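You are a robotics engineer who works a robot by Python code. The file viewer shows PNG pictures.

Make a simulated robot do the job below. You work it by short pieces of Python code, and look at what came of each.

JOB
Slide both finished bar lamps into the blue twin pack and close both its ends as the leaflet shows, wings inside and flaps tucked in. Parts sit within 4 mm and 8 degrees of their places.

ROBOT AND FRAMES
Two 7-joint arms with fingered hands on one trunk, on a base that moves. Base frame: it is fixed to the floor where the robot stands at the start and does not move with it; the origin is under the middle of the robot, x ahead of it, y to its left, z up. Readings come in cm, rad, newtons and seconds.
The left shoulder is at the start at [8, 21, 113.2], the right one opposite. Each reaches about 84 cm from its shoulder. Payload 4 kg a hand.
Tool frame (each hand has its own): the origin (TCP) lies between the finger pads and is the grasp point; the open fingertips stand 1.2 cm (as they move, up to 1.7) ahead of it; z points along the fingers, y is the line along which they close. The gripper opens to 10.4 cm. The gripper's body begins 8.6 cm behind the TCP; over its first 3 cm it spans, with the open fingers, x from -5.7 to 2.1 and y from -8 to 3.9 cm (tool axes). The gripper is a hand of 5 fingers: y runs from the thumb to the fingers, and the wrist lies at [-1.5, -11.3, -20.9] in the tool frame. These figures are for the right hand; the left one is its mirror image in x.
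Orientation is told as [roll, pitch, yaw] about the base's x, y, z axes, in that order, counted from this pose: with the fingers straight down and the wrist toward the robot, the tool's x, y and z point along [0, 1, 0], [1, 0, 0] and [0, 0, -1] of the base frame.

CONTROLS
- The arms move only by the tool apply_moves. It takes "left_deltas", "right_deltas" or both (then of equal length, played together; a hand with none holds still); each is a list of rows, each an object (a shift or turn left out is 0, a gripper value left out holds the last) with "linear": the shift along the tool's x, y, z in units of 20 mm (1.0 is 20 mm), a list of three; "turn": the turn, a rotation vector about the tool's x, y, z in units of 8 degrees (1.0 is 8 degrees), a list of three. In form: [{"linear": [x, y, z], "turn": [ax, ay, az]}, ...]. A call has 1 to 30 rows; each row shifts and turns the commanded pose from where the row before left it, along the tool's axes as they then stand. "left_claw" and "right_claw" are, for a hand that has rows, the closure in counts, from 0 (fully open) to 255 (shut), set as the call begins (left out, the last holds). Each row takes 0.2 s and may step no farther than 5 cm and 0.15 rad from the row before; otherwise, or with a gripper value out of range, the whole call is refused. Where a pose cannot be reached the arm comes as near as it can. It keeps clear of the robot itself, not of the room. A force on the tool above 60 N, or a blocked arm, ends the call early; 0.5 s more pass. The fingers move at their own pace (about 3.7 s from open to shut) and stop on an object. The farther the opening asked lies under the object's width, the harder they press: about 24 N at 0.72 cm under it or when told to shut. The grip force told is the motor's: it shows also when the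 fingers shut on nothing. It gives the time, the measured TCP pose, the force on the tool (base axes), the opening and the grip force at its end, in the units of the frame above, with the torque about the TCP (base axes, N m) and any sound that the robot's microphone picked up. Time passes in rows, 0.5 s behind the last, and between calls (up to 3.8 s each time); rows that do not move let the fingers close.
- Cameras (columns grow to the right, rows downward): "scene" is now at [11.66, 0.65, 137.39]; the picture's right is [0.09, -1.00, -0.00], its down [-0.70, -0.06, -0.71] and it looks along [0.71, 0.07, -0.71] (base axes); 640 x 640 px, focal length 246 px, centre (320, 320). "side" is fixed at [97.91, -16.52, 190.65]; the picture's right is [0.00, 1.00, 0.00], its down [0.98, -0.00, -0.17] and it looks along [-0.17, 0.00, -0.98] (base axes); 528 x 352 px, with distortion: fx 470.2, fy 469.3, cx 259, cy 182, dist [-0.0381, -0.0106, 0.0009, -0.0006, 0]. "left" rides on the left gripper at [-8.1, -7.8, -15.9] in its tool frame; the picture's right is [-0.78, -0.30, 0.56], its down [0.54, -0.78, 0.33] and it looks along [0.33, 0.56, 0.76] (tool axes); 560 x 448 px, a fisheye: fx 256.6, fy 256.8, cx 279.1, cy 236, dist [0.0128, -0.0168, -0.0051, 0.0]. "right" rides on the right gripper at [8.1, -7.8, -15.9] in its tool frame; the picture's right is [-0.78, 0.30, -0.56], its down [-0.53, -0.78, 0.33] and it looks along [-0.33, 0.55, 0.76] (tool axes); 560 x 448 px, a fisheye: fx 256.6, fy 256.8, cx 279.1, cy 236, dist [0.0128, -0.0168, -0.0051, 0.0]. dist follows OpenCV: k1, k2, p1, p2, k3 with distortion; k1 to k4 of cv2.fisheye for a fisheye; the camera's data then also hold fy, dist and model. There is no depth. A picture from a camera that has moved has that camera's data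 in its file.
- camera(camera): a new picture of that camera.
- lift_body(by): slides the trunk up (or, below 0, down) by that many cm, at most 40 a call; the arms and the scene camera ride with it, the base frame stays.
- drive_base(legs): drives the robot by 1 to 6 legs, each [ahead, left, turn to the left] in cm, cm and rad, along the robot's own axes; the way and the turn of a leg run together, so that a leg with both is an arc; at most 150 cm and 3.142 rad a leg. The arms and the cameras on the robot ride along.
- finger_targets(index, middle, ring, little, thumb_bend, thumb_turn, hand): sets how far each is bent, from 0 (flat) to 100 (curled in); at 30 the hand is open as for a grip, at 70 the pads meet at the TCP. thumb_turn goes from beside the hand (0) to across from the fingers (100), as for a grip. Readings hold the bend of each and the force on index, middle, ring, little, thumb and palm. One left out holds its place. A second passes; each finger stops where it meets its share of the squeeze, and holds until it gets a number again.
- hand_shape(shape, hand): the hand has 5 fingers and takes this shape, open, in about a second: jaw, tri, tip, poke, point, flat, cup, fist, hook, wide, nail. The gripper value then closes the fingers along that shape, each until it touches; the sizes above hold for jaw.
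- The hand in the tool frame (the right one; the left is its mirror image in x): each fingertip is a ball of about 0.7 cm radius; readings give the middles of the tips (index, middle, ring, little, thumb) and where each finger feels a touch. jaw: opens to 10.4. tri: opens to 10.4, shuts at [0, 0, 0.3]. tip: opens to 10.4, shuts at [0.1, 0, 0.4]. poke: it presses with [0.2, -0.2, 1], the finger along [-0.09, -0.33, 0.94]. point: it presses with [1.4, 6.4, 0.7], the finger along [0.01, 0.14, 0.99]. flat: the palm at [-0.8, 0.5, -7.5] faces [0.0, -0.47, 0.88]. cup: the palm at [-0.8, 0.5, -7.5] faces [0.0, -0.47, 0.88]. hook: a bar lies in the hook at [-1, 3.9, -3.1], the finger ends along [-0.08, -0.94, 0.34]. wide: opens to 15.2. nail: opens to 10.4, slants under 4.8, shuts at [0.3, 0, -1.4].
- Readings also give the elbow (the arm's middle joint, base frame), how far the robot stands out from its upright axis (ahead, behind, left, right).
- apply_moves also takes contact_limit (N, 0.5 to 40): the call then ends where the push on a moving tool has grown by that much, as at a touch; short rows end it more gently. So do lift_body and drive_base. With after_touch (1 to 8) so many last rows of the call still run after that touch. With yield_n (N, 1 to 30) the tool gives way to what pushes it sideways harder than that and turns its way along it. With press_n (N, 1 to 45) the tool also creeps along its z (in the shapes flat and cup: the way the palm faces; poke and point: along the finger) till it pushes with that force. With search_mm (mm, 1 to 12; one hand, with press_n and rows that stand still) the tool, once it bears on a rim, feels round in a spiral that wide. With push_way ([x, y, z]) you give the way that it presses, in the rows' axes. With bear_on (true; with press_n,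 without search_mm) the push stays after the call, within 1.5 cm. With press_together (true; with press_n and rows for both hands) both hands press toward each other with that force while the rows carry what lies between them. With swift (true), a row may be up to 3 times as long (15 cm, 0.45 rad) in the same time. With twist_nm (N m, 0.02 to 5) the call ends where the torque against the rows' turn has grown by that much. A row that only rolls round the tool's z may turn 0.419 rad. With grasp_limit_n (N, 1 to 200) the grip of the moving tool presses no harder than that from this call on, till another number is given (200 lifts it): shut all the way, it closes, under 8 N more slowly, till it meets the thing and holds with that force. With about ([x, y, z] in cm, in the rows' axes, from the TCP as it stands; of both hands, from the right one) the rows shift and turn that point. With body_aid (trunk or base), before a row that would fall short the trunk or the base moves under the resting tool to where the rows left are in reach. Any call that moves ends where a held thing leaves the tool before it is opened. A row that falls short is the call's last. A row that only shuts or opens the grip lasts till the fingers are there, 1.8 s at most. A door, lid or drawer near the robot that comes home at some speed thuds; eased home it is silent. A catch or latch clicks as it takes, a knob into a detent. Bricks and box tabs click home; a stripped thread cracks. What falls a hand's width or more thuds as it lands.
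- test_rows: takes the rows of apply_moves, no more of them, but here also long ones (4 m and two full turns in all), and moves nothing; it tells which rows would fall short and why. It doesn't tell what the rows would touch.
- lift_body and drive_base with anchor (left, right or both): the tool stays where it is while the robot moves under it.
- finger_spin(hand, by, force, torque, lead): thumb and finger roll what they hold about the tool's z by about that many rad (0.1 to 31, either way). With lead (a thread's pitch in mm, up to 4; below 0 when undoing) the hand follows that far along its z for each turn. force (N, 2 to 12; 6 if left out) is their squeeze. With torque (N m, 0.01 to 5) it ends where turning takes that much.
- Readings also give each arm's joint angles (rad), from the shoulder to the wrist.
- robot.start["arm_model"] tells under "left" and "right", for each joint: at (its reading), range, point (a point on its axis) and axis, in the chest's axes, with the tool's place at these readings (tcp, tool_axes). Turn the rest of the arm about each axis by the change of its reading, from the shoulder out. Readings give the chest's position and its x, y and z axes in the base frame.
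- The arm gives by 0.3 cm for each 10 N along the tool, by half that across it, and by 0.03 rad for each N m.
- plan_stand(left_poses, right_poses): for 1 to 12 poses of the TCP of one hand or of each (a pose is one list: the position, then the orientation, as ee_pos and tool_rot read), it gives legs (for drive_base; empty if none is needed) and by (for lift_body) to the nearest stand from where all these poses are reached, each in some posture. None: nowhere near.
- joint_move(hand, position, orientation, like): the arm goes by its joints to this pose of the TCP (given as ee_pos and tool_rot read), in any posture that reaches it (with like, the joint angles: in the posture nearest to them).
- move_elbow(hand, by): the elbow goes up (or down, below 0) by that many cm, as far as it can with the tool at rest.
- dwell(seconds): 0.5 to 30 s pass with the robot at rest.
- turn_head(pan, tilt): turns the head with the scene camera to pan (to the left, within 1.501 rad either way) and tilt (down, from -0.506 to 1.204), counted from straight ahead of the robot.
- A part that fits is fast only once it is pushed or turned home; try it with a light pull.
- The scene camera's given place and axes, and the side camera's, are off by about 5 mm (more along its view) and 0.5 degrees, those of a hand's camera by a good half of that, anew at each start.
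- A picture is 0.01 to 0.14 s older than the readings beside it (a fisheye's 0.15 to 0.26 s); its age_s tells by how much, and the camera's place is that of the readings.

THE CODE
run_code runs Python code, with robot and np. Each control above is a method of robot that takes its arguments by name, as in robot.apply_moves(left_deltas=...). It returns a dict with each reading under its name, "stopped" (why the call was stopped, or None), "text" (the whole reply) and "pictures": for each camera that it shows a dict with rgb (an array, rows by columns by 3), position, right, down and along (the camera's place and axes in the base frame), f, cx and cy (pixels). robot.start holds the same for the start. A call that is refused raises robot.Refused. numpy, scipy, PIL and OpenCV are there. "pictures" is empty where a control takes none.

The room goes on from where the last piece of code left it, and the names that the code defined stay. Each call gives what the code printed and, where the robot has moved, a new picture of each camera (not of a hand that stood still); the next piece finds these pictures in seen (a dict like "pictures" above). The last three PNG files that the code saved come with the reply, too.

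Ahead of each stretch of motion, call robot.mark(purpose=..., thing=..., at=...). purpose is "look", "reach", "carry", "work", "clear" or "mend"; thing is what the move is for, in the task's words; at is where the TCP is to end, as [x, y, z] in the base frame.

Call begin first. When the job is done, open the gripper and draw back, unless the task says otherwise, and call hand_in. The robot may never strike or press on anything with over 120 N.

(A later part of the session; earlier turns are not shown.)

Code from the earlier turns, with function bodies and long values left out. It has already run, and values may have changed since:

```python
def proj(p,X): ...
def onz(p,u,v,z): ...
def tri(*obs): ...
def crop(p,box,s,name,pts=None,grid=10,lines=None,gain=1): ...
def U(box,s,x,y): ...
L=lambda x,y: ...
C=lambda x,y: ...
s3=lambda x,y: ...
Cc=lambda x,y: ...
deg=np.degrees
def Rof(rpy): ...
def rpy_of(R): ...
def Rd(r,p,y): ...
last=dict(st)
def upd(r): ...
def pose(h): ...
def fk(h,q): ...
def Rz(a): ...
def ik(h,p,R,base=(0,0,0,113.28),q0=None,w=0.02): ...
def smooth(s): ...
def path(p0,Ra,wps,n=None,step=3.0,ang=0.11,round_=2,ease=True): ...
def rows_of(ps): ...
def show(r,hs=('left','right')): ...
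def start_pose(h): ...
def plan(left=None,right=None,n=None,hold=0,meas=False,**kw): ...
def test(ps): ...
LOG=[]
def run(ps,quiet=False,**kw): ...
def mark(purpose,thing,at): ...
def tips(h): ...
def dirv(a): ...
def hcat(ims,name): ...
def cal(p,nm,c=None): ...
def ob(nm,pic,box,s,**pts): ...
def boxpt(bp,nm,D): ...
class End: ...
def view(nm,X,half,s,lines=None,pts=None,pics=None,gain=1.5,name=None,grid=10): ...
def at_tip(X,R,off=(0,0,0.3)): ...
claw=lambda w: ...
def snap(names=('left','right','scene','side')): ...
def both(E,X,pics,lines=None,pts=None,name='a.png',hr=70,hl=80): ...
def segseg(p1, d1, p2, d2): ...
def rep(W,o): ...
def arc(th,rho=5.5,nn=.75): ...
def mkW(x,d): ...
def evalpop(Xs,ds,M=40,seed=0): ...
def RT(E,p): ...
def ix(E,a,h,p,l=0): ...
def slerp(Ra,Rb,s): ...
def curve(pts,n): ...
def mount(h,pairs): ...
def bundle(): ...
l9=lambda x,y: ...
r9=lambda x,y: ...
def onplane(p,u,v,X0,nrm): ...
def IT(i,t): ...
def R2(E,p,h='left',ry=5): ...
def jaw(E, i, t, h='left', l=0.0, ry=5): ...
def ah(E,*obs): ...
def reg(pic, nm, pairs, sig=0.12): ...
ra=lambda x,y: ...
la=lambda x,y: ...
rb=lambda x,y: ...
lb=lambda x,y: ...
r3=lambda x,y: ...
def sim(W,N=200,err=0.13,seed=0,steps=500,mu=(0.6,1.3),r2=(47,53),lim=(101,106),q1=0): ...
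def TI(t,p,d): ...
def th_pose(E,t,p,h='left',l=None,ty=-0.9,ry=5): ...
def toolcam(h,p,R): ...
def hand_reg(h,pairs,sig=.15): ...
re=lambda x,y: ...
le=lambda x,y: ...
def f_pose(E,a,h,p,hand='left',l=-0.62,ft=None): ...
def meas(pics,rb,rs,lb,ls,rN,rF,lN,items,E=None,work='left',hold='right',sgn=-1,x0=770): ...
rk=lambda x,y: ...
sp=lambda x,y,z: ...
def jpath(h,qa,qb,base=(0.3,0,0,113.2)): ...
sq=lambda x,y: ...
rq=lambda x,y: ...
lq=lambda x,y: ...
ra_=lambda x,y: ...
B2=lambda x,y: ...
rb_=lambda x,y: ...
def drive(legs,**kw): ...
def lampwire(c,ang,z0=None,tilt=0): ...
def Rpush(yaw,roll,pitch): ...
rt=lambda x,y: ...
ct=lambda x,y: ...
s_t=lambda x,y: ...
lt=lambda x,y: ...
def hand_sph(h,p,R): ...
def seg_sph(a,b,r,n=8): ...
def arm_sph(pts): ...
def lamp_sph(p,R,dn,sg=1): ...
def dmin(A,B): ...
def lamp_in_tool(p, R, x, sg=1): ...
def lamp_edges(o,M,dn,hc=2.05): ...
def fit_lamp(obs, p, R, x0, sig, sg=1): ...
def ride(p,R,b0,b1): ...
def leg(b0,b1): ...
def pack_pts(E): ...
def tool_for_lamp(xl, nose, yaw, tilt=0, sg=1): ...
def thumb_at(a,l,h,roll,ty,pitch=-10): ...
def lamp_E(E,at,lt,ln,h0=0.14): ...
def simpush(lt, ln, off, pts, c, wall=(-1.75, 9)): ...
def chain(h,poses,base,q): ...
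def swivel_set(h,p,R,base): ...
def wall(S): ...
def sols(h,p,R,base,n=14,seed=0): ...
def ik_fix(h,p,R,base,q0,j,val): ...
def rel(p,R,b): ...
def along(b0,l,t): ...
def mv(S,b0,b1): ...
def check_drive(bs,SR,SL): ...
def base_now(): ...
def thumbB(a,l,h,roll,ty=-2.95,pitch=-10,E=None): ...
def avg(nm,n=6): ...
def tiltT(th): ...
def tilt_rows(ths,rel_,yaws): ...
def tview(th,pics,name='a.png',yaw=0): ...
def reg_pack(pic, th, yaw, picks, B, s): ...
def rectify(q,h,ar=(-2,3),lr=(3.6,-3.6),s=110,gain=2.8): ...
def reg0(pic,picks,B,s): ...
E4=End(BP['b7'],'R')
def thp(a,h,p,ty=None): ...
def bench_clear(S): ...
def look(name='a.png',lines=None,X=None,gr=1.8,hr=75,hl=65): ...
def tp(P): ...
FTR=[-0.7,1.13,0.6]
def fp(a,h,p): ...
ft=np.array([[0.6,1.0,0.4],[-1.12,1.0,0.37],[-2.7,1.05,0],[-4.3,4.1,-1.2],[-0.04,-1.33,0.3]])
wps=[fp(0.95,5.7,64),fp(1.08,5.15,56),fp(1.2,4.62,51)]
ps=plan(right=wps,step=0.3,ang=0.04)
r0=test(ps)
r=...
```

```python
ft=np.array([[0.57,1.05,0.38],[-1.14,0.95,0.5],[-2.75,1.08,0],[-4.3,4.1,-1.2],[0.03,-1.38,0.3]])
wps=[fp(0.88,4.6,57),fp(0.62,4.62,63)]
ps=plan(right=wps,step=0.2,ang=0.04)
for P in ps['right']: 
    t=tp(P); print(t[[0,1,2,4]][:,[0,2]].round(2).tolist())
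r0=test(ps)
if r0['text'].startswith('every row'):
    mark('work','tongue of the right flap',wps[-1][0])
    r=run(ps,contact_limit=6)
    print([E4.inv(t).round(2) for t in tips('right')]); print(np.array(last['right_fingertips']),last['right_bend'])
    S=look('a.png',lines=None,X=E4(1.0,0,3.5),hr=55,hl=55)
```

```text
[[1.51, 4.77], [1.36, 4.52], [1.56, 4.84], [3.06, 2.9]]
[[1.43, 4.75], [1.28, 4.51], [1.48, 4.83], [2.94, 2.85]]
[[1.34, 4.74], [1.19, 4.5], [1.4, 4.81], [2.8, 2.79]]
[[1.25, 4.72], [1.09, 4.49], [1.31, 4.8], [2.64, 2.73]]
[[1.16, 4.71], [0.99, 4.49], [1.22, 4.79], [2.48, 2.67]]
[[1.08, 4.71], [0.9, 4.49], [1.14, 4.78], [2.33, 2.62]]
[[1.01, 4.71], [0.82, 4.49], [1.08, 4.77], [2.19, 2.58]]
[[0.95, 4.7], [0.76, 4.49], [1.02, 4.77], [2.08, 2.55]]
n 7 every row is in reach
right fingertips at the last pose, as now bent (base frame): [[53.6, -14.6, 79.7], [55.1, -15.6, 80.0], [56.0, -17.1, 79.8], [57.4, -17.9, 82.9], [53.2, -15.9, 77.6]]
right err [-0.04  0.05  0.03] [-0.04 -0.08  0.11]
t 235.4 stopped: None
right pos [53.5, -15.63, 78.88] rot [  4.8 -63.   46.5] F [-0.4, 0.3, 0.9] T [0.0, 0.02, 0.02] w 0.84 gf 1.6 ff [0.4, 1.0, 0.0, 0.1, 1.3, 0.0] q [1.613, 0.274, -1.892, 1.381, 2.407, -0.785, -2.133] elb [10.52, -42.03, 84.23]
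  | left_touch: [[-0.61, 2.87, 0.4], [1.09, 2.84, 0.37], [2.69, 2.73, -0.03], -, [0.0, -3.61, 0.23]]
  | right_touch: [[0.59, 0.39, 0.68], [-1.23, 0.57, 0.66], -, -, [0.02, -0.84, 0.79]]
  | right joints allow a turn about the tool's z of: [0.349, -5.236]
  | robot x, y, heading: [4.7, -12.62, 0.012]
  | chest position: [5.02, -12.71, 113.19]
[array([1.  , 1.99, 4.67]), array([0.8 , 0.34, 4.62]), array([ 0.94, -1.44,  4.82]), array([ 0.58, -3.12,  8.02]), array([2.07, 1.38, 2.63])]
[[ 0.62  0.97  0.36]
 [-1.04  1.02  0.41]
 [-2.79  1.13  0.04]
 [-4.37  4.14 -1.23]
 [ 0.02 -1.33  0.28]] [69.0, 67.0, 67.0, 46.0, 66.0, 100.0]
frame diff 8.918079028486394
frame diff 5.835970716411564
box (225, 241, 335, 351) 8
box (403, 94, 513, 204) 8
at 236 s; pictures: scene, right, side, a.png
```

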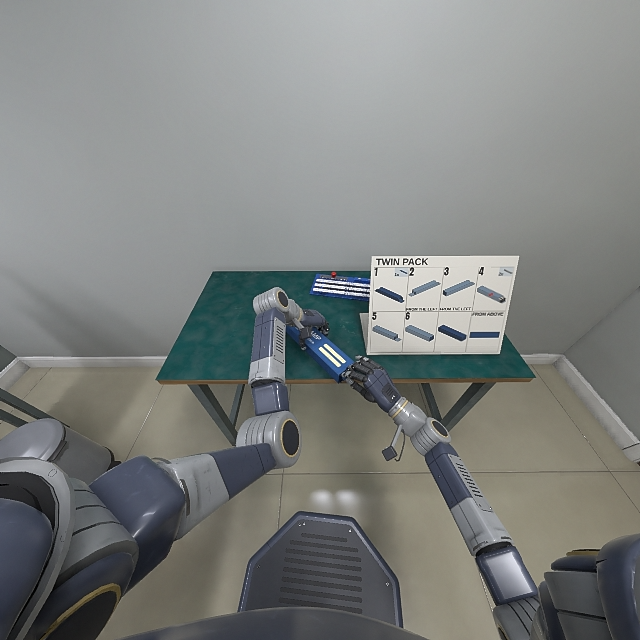

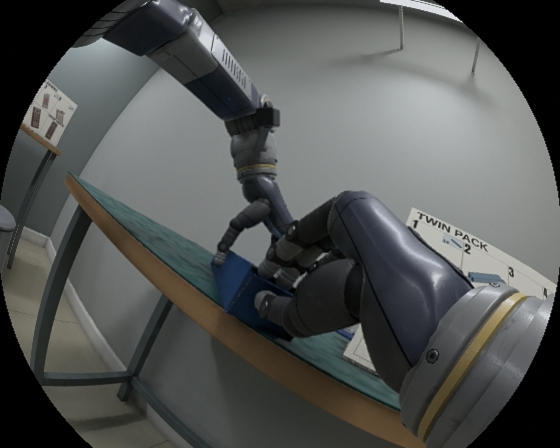

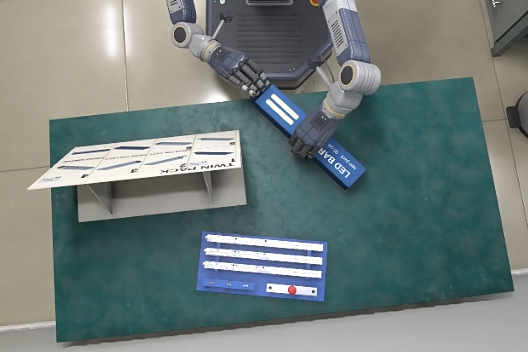

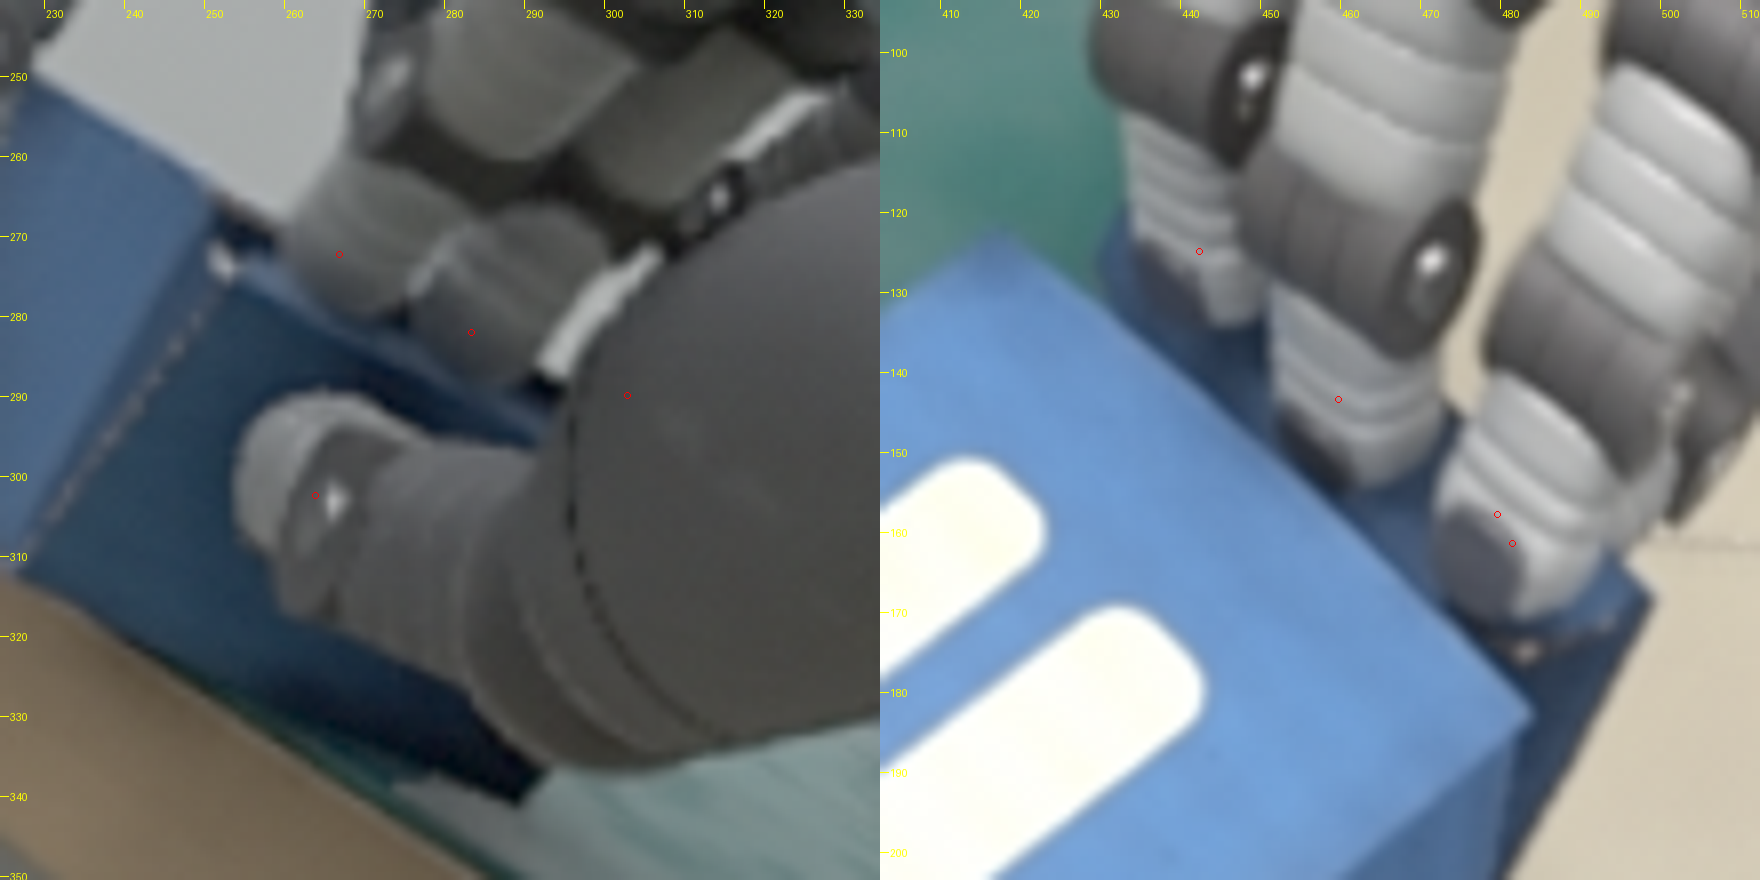

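```python
wps=[fp(0.6,4.67,67),fp(0.56,4.77,71),fp(0.51,4.89,75)]
ps=plan(right=wps,step=0.2,ang=0.04)
for P in ps['right']: 
    t=tp(P); print(t[[0,1,2,4]][:,[0,2]].round(2).tolist())
r0=test(ps)
if r0['text'].startswith('every row'):
    mark('work','tongue of the right flap',wps[-1][0])
    r=run(ps,contact_limit=6)
    print([E4.inv(t).round(2) for t in tips('right')]); print(np.array(last['right_fingertips']),last['right_bend'])
    S=look('a.png',lines=None,X=E4(1.0,0,3.5),hr=55,hl=55)
```

```text
[[0.95, 4.7], [0.76, 4.49], [1.02, 4.77], [2.08, 2.55]]
[[0.94, 4.71], [0.74, 4.5], [1.01, 4.77], [2.02, 2.53]]
[[0.93, 4.72], [0.73, 4.52], [1.0, 4.79], [1.95, 2.52]]
[[0.92, 4.75], [0.71, 4.56], [0.99, 4.81], [1.86, 2.51]]
[[0.91, 4.79], [0.69, 4.6], [0.98, 4.85], [1.77, 2.51]]
[[0.89, 4.83], [0.66, 4.65], [0.96, 4.88], [1.67, 2.53]]
[[0.87, 4.87], [0.64, 4.69], [0.95, 4.92], [1.58, 2.54]]
[[0.85, 4.9], [0.62, 4.73], [0.93, 4.95], [1.51, 2.56]]
n 7 every row is in reach
right fingertips at the last pose, as now bent (base frame): [[53.6, -14.4, 79.9], [54.9, -15.7, 79.7], [56.0, -17.0, 80.0], [57.0, -18.3, 83.1], [53.6, -15.4, 77.6]]
right err [ 0.01  0.13 -0.03] [ 0.35 -0.22  0.13]
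t 237.8 stopped: None
right pos [53.75, -15.35, 78.88] rot [  5.3 -75.4  46.1] F [-1.4, -1.3, 1.2] T [0.01, -0.01, -0.03] w 0.97 gf 0.7 ff [0.4, 2.2, 0.1, 0.0, 0.4, 0.0] q [1.337, 0.147, -1.517, 1.147, 2.501, -1.091, -2.327] elb [12.2, -38.26, 83.33]
  | left_touch: [[-0.61, 2.95, 0.37], [1.19, 2.92, 0.47], [2.66, 2.88, 0.07], [4.24, 2.64, -1.3], [0.02, -3.6, 0.3]]
  | right_touch: [-, [-1.46, 0.79, 1.07], -, -, [-0.09, -1.02, 0.98]]
  | right joints allow a turn about the tool's z of: [0.0, -1.571]
  | robot x, y, heading: [4.7, -12.62, 0.012]
  | chest position: [5.03, -12.7, 113.19]
[array([0.7 , 2.  , 4.97]), array([0.35, 0.17, 4.87]), array([ 0.77, -1.43,  4.96]), array([ 1.1 , -3.12,  8.15]), array([1.4 , 1.39, 2.58])]
[[ 0.62  1.16  0.41]
 [-1.24  1.15  0.61]
 [-2.79  1.13  0.04]
 [-4.37  4.14 -1.23]
 [ 0.02 -1.33  0.28]] [67.0, 66.0, 67.0, 46.0, 66.0, 100.0]
frame diff 4.10441512542517
frame diff 4.3851655505952385
box (228, 242, 338, 352) 8
box (403, 94, 513, 204) 8
at 238 s; pictures: scene, right, side, a.png
```

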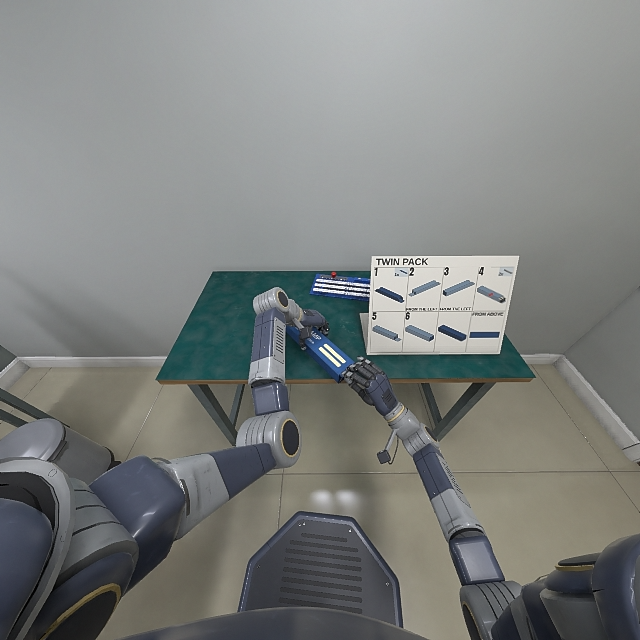

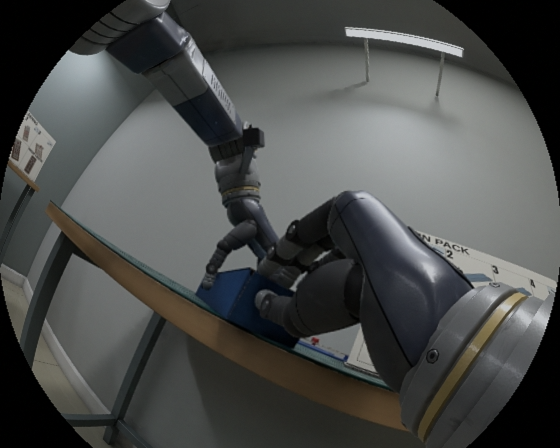

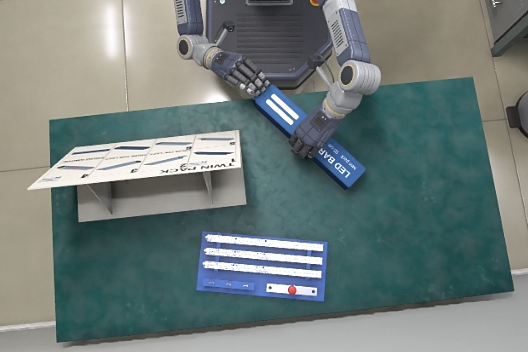

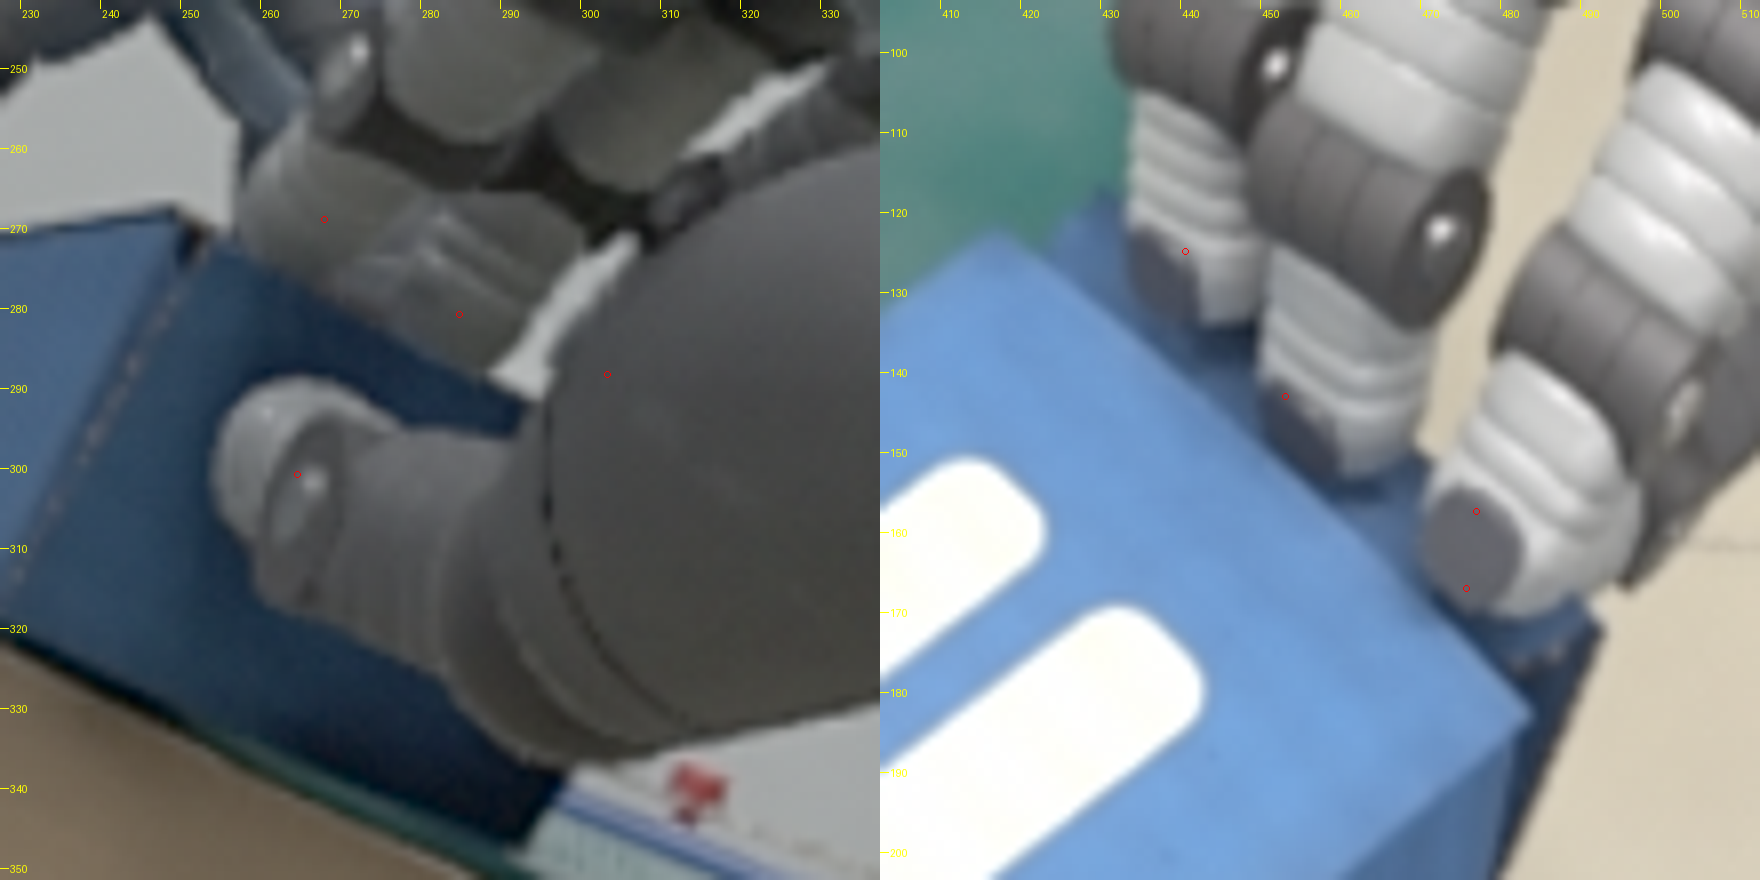

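```python
for i,r in enumerate(LOG):
    for l in r['text'].split('\n'):
        if 'click' in l or 'sound' in l or 'heard' in l: print(i,r['t'],l)
wps=[thp(1.52,3.15,72,-1.35),thp(1.2,3.5,70,-1.35),thp(0.8,3.55,70,-1.35)]
ps=plan(right=wps,step=0.22,ang=0.04)
for P in ps['right']: 
    t=tp(P); print(t[[0,1,2,4]][:,[0,2]].round(2).tolist(),t[4,1].round(2))
r0=test(ps)
if r0['text'].startswith('every row'):
    mark('work','right flap of the twin pack',wps[-1][0])
    r=run(ps,contact_limit=7)
    print([E4.inv(t).round(2) for t in tips('right')]); print(np.array(last['right_fingertips']),last['right_bend'])
    S=look('a.png',lines=None,X=E4(0.3,0,3.5),hr=55,hl=55)
```

```text
[[0.85, 4.9], [0.62, 4.73], [0.93, 4.95], [1.51, 2.56]] 1.32
[[0.81, 5.03], [0.58, 4.87], [0.89, 5.09], [1.5, 2.7]] 1.27
[[0.76, 5.19], [0.53, 5.01], [0.84, 5.24], [1.49, 2.87]] 1.22
[[0.68, 5.35], [0.45, 5.17], [0.76, 5.4], [1.45, 3.04]] 1.17
[[0.55, 5.5], [0.33, 5.32], [0.63, 5.56], [1.36, 3.21]] 1.14
[[0.39, 5.62], [0.17, 5.44], [0.47, 5.68], [1.23, 3.35]] 1.14
[[0.22, 5.71], [0.0, 5.52], [0.29, 5.77], [1.08, 3.44]] 1.13
[[0.06, 5.75], [-0.16, 5.57], [0.13, 5.81], [0.92, 3.48]] 1.13
[[-0.1, 5.78], [-0.31, 5.59], [-0.02, 5.84], [0.77, 3.51]] 1.13
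n 8 every row is in reach
right fingertips at the last pose, as now bent (base frame): [[54.3, -13.9, 80.8], [55.9, -15.0, 80.8], [56.8, -16.4, 80.9], [58.0, -17.5, 84.0], [54.3, -15.0, 78.6]]
right err [-0.48 -0.5  -0.52] [ 1.81 -1.61  0.13]
t 238.8 stopped: stopped in row 4 (right hand): the held thing left the tool; the commanded pose is now the measured one
right pos [53.99, -15.48, 79.32] rot [  5.3 -72.4  46.1] F [-1.3, -1.0, -1.1] T [0.01, -0.02, 0.0] w 1.05 gf 0.0 ff [0.0, 0.1, 0.0, 0.1, 1.2, 0.0] q [1.464, 0.127, -1.597, 1.22, 2.389, -1.037, -2.231] elb [11.38, -37.64, 83.39]
  | left_touch: [[-0.68, 2.86, 0.39], [1.15, 2.9, 0.44], [2.73, 2.79, 0.01], [4.18, 2.69, -1.21], [-0.01, -3.62, 0.32]]
  | right_touch: [-, -, -, -, [-0.28, -1.16, 1.02]]
  | right joints allow a turn about the tool's z of: [0.349, -1.745]
  | robot x, y, heading: [4.7, -12.62, 0.012]
  | chest position: [5.06, -12.68, 113.03]
  | stopped in row 4 (right hand): the held thing left the tool; the commanded pose is now the measured one
[array([0.57, 1.77, 5.29]), array([ 0.62, -0.02,  5.19]), array([ 0.65, -1.69,  5.37]), array([ 0.81, -3.38,  8.58]), array([1.35, 1.16, 2.96])]
[[ 0.65  1.08  0.45]
 [-1.13  0.97  0.27]
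 [-2.79  1.13  0.04]
 [-4.37  4.14 -1.23]
 [ 0.04 -1.38  0.35]] [66.0, 68.0, 67.0, 46.0, 66.0, 100.0]
frame diff 7.317704347363946
frame diff 9.86736686862245
box (222, 247, 332, 357) 8
box (396, 99, 506, 209) 8
at 239 s; pictures: scene, right, side, a.png
```

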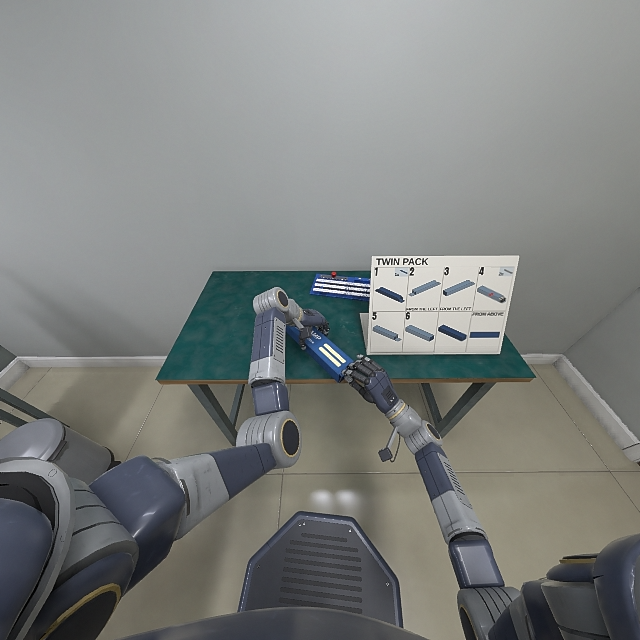

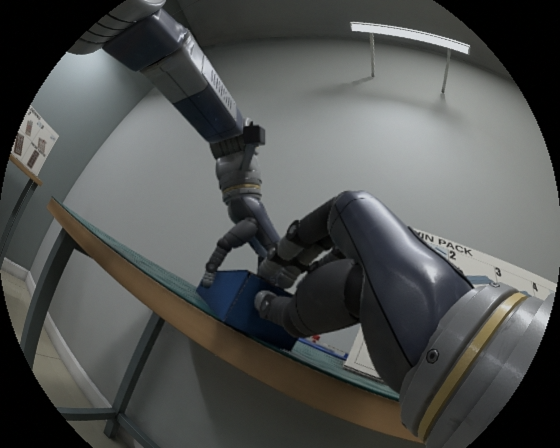

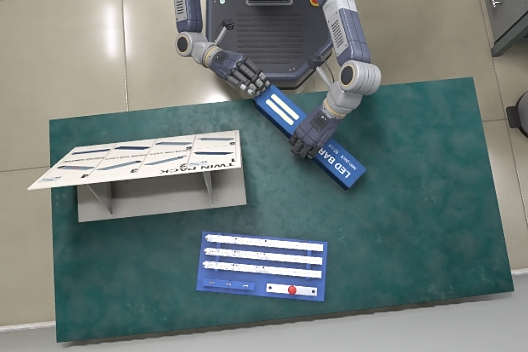

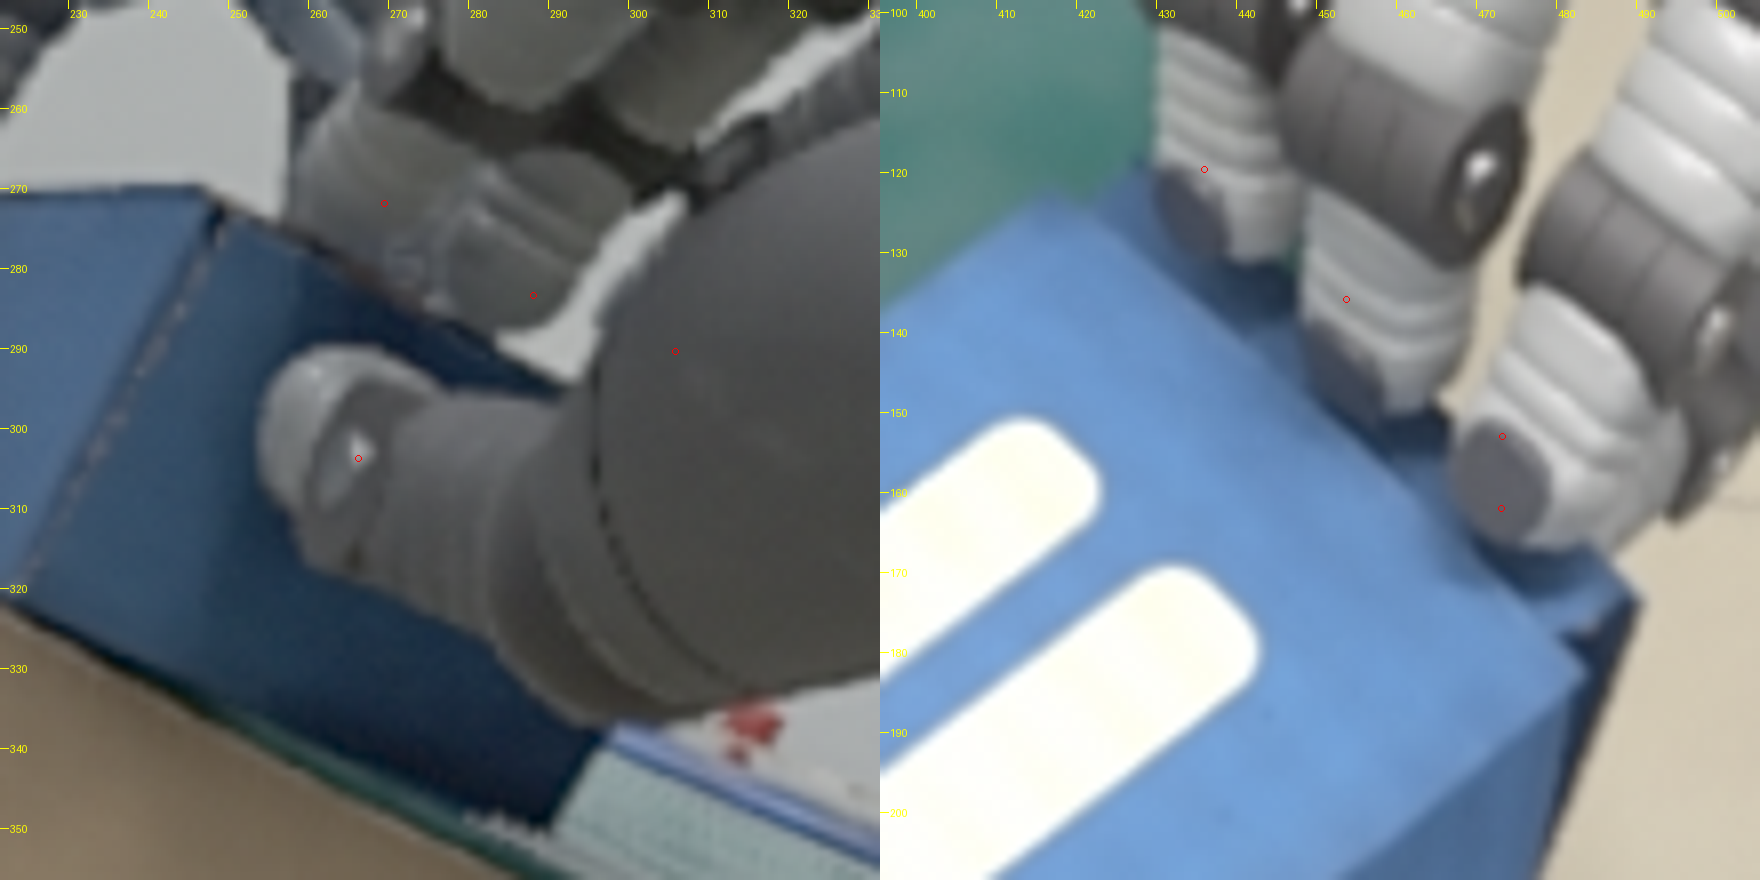

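```python
wps=[thp(1.2,3.48,70,-1.35),thp(0.65,3.58,70,-1.35)]
ps=plan(right=wps,step=0.22,ang=0.04)
r0=test(ps)
if r0['text'].startswith('every row'):
    mark('work','right flap of the twin pack',wps[-1][0])
    r=run(ps,contact_limit=7); show(r,['left'])
    print([E4.inv(t).round(2) for t in tips('right')]); print(np.array(last['right_fingertips']),last['right_bend'])
    S=look('a.png',lines=None,X=E4(0.3,0,3.5),hr=55,hl=55)
```

```text
n 6 every row is in reach
right fingertips at the last pose, as now bent (base frame): [[54.5, -13.8, 80.8], [55.7, -15.0, 80.7], [56.9, -16.3, 81.0], [58.0, -17.4, 84.1], [54.3, -15.0, 78.5]]
right err [-0.14  0.06 -0.  ] [-0.23  0.15  0.21]
t 240.4 stopped: None
right pos [54.44, -14.81, 79.87] rot [  4.9 -69.7  46.6] F [-3.7, -3.2, -1.9] T [-0.04, 0.08, 0.02] w 1.21 gf 2.9 ff [0.0, 0.0, 0.0, 0.0, 4.9, 0.1] q [1.443, 0.14, -1.599, 1.274, 2.346, -0.955, -2.173] elb [11.5, -38.21, 83.21]
  | left_touch: [[-0.64, 2.94, 0.41], [0.98, 2.75, 0.42], [2.62, 2.81, -0.02], [4.22, 2.74, -1.2], [0.1, -3.63, 0.24]]
  | right_touch: [-, -, -, -, [-0.47, -1.84, 1.17]]
  | right joints allow a turn about the tool's z of: [0.349, -2.094]
  | robot x, y, heading: [4.7, -12.62, 0.012]
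  | chest position: [5.05, -12.68, 113.03]
t 240.4 stopped: None
left pos [66.67, -4.47, 77.67] rot [  0.4  -0.3 -45.7] F [4.4, 2.0, -1.3] T [-0.02, -0.01, 0.07] w 5.79 gf 10.5 ff [6.0, 2.6, 1.4, 0.4, 9.2, 0.0] q [-0.436, 0.808, 0.663, 1.098, 0.059, -1.379, -0.969] elb [30.79, -1.13, 91.14]
  | left_touch: [[-0.64, 2.94, 0.41], [0.98, 2.75, 0.42], [2.62, 2.81, -0.02], [4.22, 2.74, -1.2], [0.1, -3.63, 0.24]]
  | right_touch: [-, -, -, -, [-0.47, -1.84, 1.17]]
  | right joints allow a turn about the tool's z of: [0.349, -2.094]
  | robot x, y, heading: [4.7, -12.62, 0.012]
  | chest position: [5.05, -12.68, 113.03]
[array([-0.27,  1.91,  5.81]), array([-0.42,  0.21,  5.78]), array([-0.2 , -1.55,  5.89]), array([-0.19, -3.23,  9.11]), array([0.68, 1.41, 3.32])]
[[ 0.65  1.08  0.45]
 [-1.06  1.1   0.45]
 [-2.79  1.13  0.04]
 [-4.37  4.14 -1.23]
 [ 0.16 -1.58  0.38]] [66.0, 67.0, 67.0, 46.0, 65.0, 100.0]
frame diff 2.541137861394558
frame diff 9.144766422193877
box (221, 253, 331, 363) 8
box (396, 99, 506, 209) 8
at 240 s; pictures: scene, right, side, a.png
```

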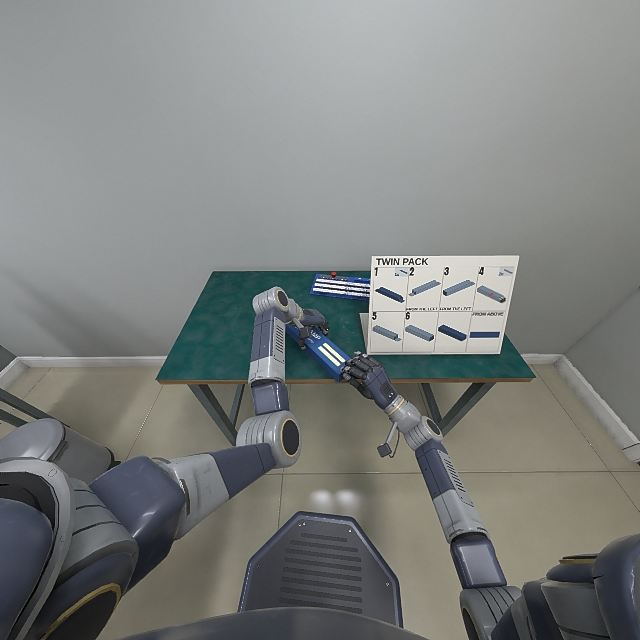

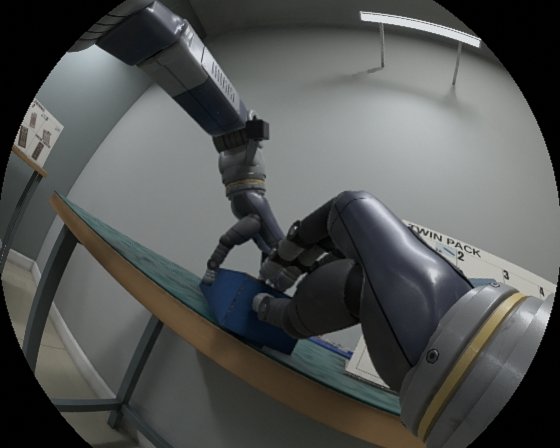

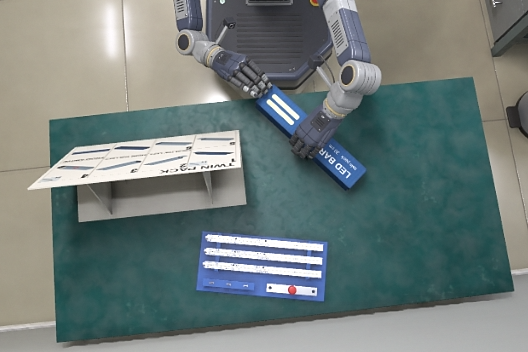

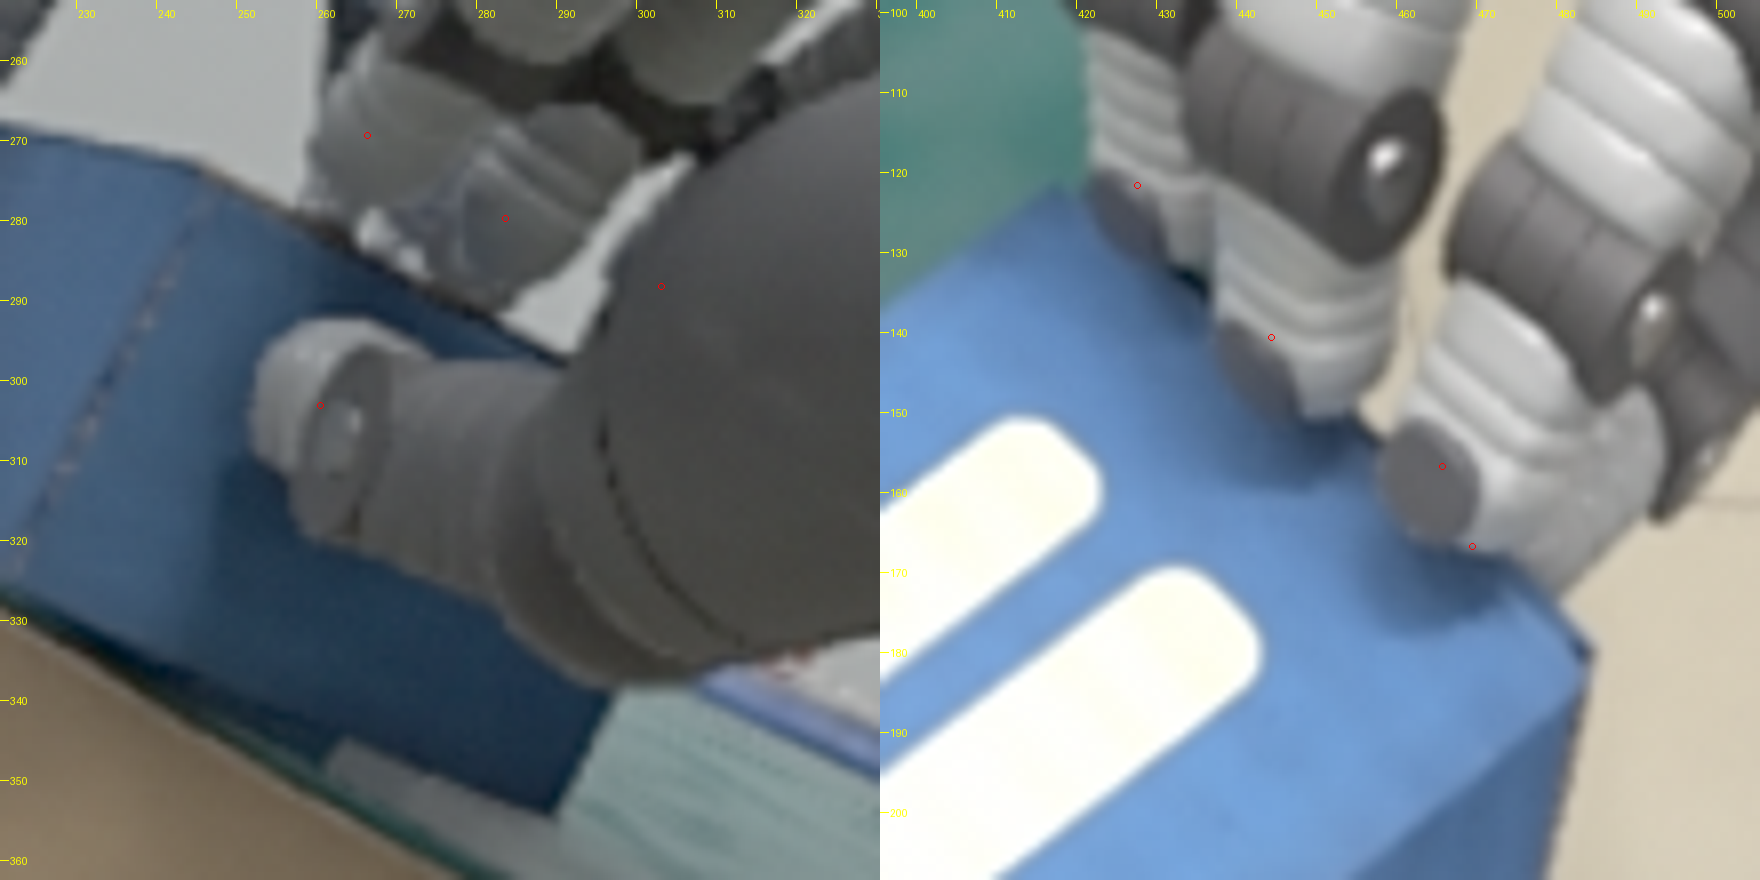

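```python
wps=[thp(0.05,3.7,70,-1.35)]
ps=plan(right=wps,step=0.2,ang=0.04)
r0=test(ps)
if r0['text'].startswith('every row'):
    mark('work','right flap of the twin pack',wps[-1][0])
    r=run(ps,contact_limit=7); show(r,['left'])
    print([E4.inv(t).round(2) for t in tips('right')]); print(np.array(last['right_fingertips']),last['right_bend'])
    S=look('a.png',lines=None,X=E4(0.0,0,3.5),hr=55,hl=55)
```

```text
n 4 every row is in reach
right fingertips at the last pose, as now bent (base frame): [[54.9, -13.4, 80.9], [56.2, -14.5, 80.9], [57.3, -15.9, 81.1], [58.5, -17.0, 84.2], [54.6, -14.4, 78.4]]
right err [-0.1  -0.12 -0.08] [-0.35  0.27  0.04]
t 241.5 stopped: None
right pos [54.89, -14.56, 79.91] rot [  4.9 -69.6  46.4] F [-7.1, -5.7, -0.4] T [-0.14, 0.16, -0.02] w 1.35 gf 4.7 ff [0.0, 0.1, 0.1, 0.0, 9.1, 0.0] q [1.365, 0.148, -1.541, 1.271, 2.361, -0.935, -2.178] elb [12.05, -38.34, 83.41]
  | left_touch: [[-0.68, 2.97, 0.37], [1.13, 2.87, 0.39], [2.71, 2.73, 0.02], [4.13, 2.76, -1.15], [0.24, -3.57, 0.36]]
  | right_touch: [-, -, -, -, [-0.53, -1.94, 1.18]]
  | right joints allow a turn about the tool's z of: [0.349, -2.094]
  | robot x, y, heading: [4.7, -12.62, 0.012]
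  | chest position: [5.07, -12.68, 113.03]
t 241.5 stopped: None
left pos [66.75, -4.17, 77.79] rot [  0.6  -0.3 -45.4] F [7.5, 6.2, -1.6] T [0.01, -0.01, 0.05] w 5.91 gf 10.0 ff [5.9, 2.8, 1.8, 0.4, 9.3, 0.0] q [-0.433, 0.81, 0.663, 1.096, 0.056, -1.375, -0.97] elb [31.14, -0.85, 91.5]
  | left_touch: [[-0.68, 2.97, 0.37], [1.13, 2.87, 0.39], [2.71, 2.73, 0.02], [4.13, 2.76, -1.15], [0.24, -3.57, 0.36]]
  | right_touch: [-, -, -, -, [-0.53, -1.94, 1.18]]
  | right joints allow a turn about the tool's z of: [0.349, -2.094]
  | robot x, y, heading: [4.7, -12.62, 0.012]
  | chest position: [5.07, -12.68, 113.03]
[array([-0.77,  1.76,  5.84]), array([-0.91,  0.05,  5.81]), array([-0.68, -1.71,  5.93]), array([-0.68, -3.39,  9.15]), array([0.24, 1.24, 3.22])]
[[ 0.65  1.08  0.45]
 [-1.06  1.1   0.45]
 [-2.79  1.13  0.04]
 [-4.37  4.14 -1.23]
 [ 0.14 -1.73  0.38]] [66.0, 67.0, 67.0, 46.0, 65.0, 100.0]
frame diff 9.55460512329932
frame diff 0.810313031462585
box (221, 253, 331, 363) 8
box (393, 102, 503, 212) 8
at 242 s; pictures: scene, right, side, a.png
```

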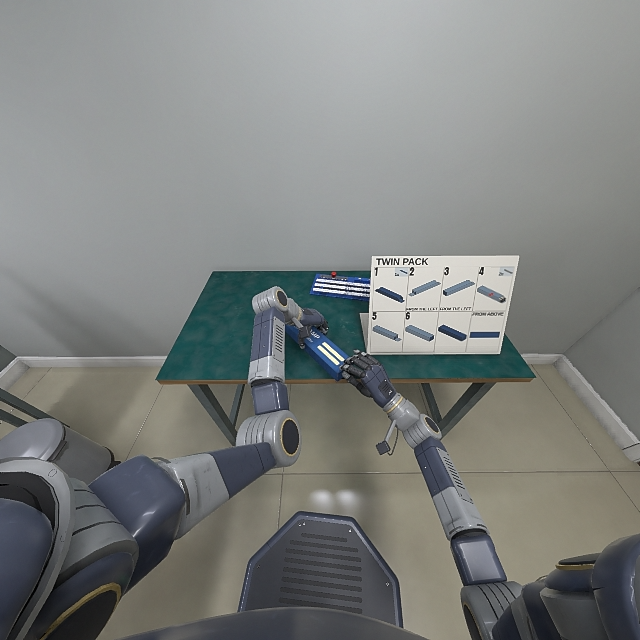

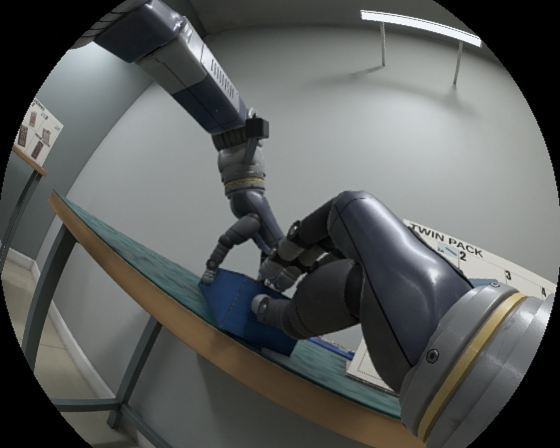

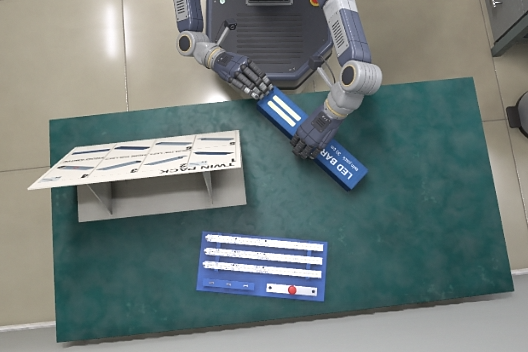

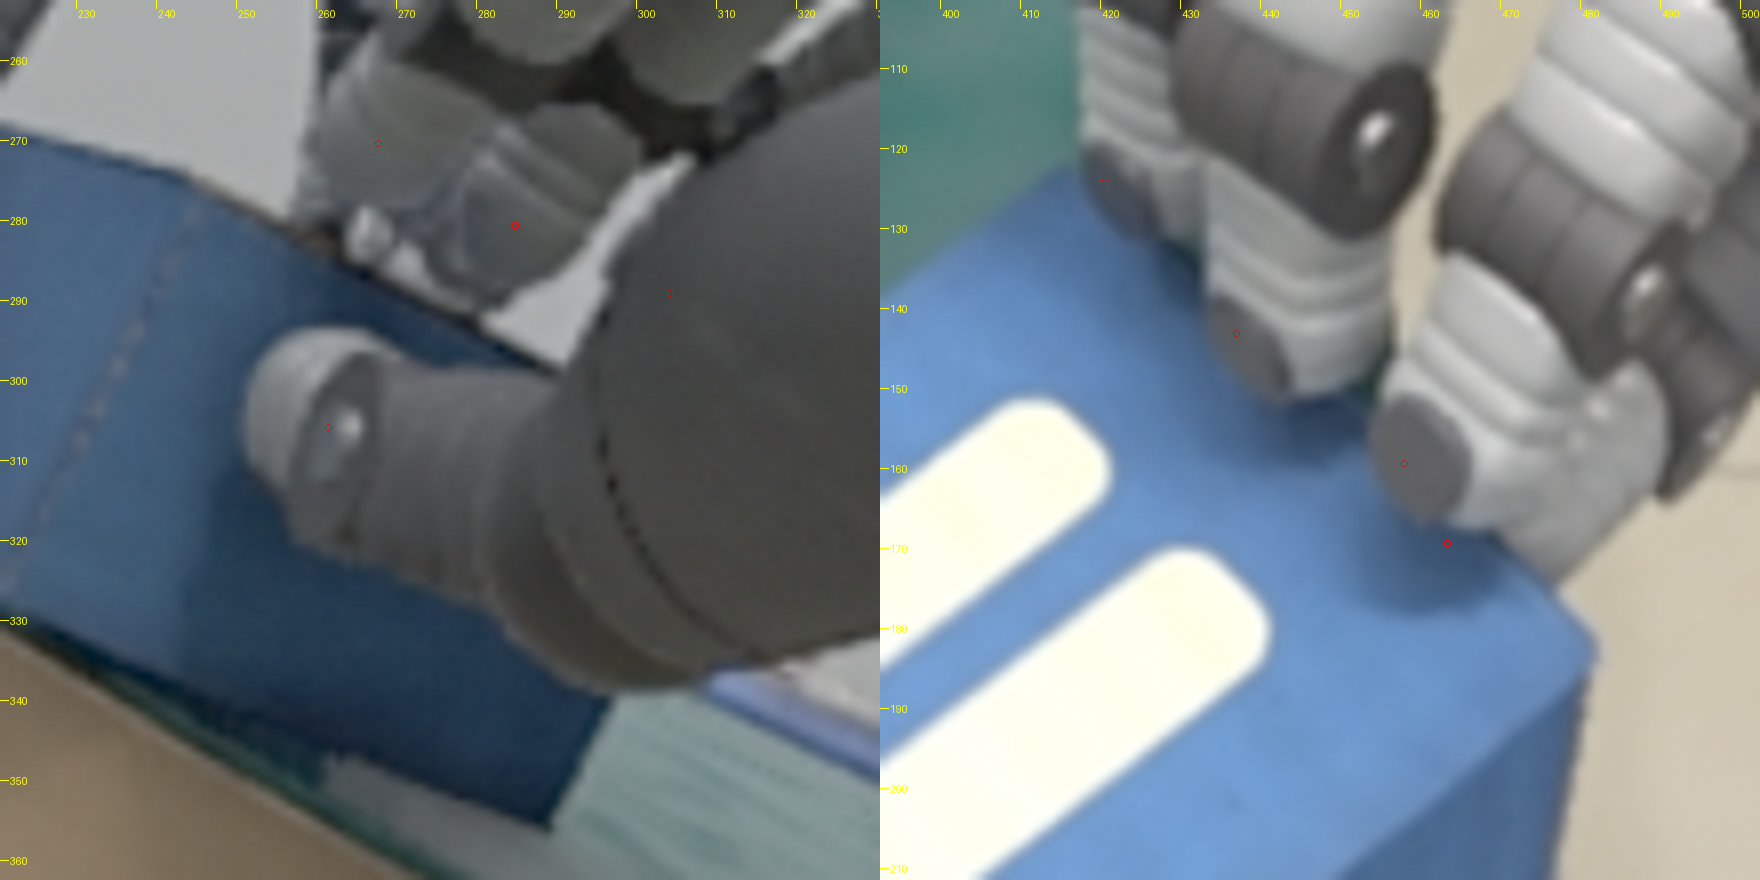

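```python
wps=[thp(1.6,3.9,68,-1.35),thp(7.0,6.5,58,-1.35)]
ps=plan(right=wps,step=1.4,ang=0.06)
r0=test(ps)
if r0['text'].startswith('every row'):
    mark('clear','right flap of the twin pack',wps[-1][0])
    r=run(ps); show(r,['left'])
    S=look('a.png',lines=None,X=E4(0.0,0,2.5),hr=50,hl=55)
```

```text
n 6 every row is in reach
right fingertips at the last pose, as now bent (base frame): [[50.4, -18.1, 83.5], [51.7, -19.2, 83.4], [52.8, -20.5, 83.7], [54.4, -21.2, 86.7], [49.8, -19.5, 81.1]]
right err [-0.2  -0.03  0.14] [ 0.15 -0.07 -0.16]
t 243.1 stopped: None
right pos [50.18, -19.29, 82.86] rot [  5.1 -58.2  46. ] F [-0.1, -1.0, -0.2] T [0.0, 0.03, -0.02] w 0.94 gf 0.0 ff [0.0, 0.0, 0.0, 0.0, 0.0, 0.0] q [1.81, 0.518, -2.128, 1.676, 2.433, -0.618, -1.969] elb [7.92, -48.41, 87.44]
  | left_touch: [[-0.65, 2.88, 0.46], [1.22, 2.82, 0.44], [2.66, 2.7, -0.01], -, [-0.1, -3.58, 0.36]]
  | right joints allow a turn about the tool's z of: [0.349, -4.887]
  | robot x, y, heading: [4.7, -12.62, 0.012]
  | chest position: [5.04, -12.71, 113.05]
t 243.1 stopped: None
left pos [66.59, -4.64, 77.54] rot [  0.3  -0.2 -46. ] F [0.7, -0.4, -2.9] T [0.02, -0.02, 0.02] w 5.78 gf 10.0 ff [6.0, 2.2, 1.1, 0.0, 9.4, 0.1] q [-0.438, 0.806, 0.663, 1.098, 0.061, -1.381, -0.97] elb [30.6, -1.2, 91.15]
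  | left_touch: [[-0.65, 2.88, 0.46], [1.22, 2.82, 0.44], [2.66, 2.7, -0.01], -, [-0.1, -3.58, 0.36]]
  | right joints allow a turn about the tool's z of: [0.349, -4.887]
  | robot x, y, heading: [4.7, -12.62, 0.012]
  | chest position: [5.04, -12.71, 113.05]
frame diff 11.753055909863946
frame diff 1.0348506590136055
box (191, 268, 291, 368) 9
box (394, 110, 504, 220) 8
at 243 s; pictures: scene, right, left, side, a.png
```

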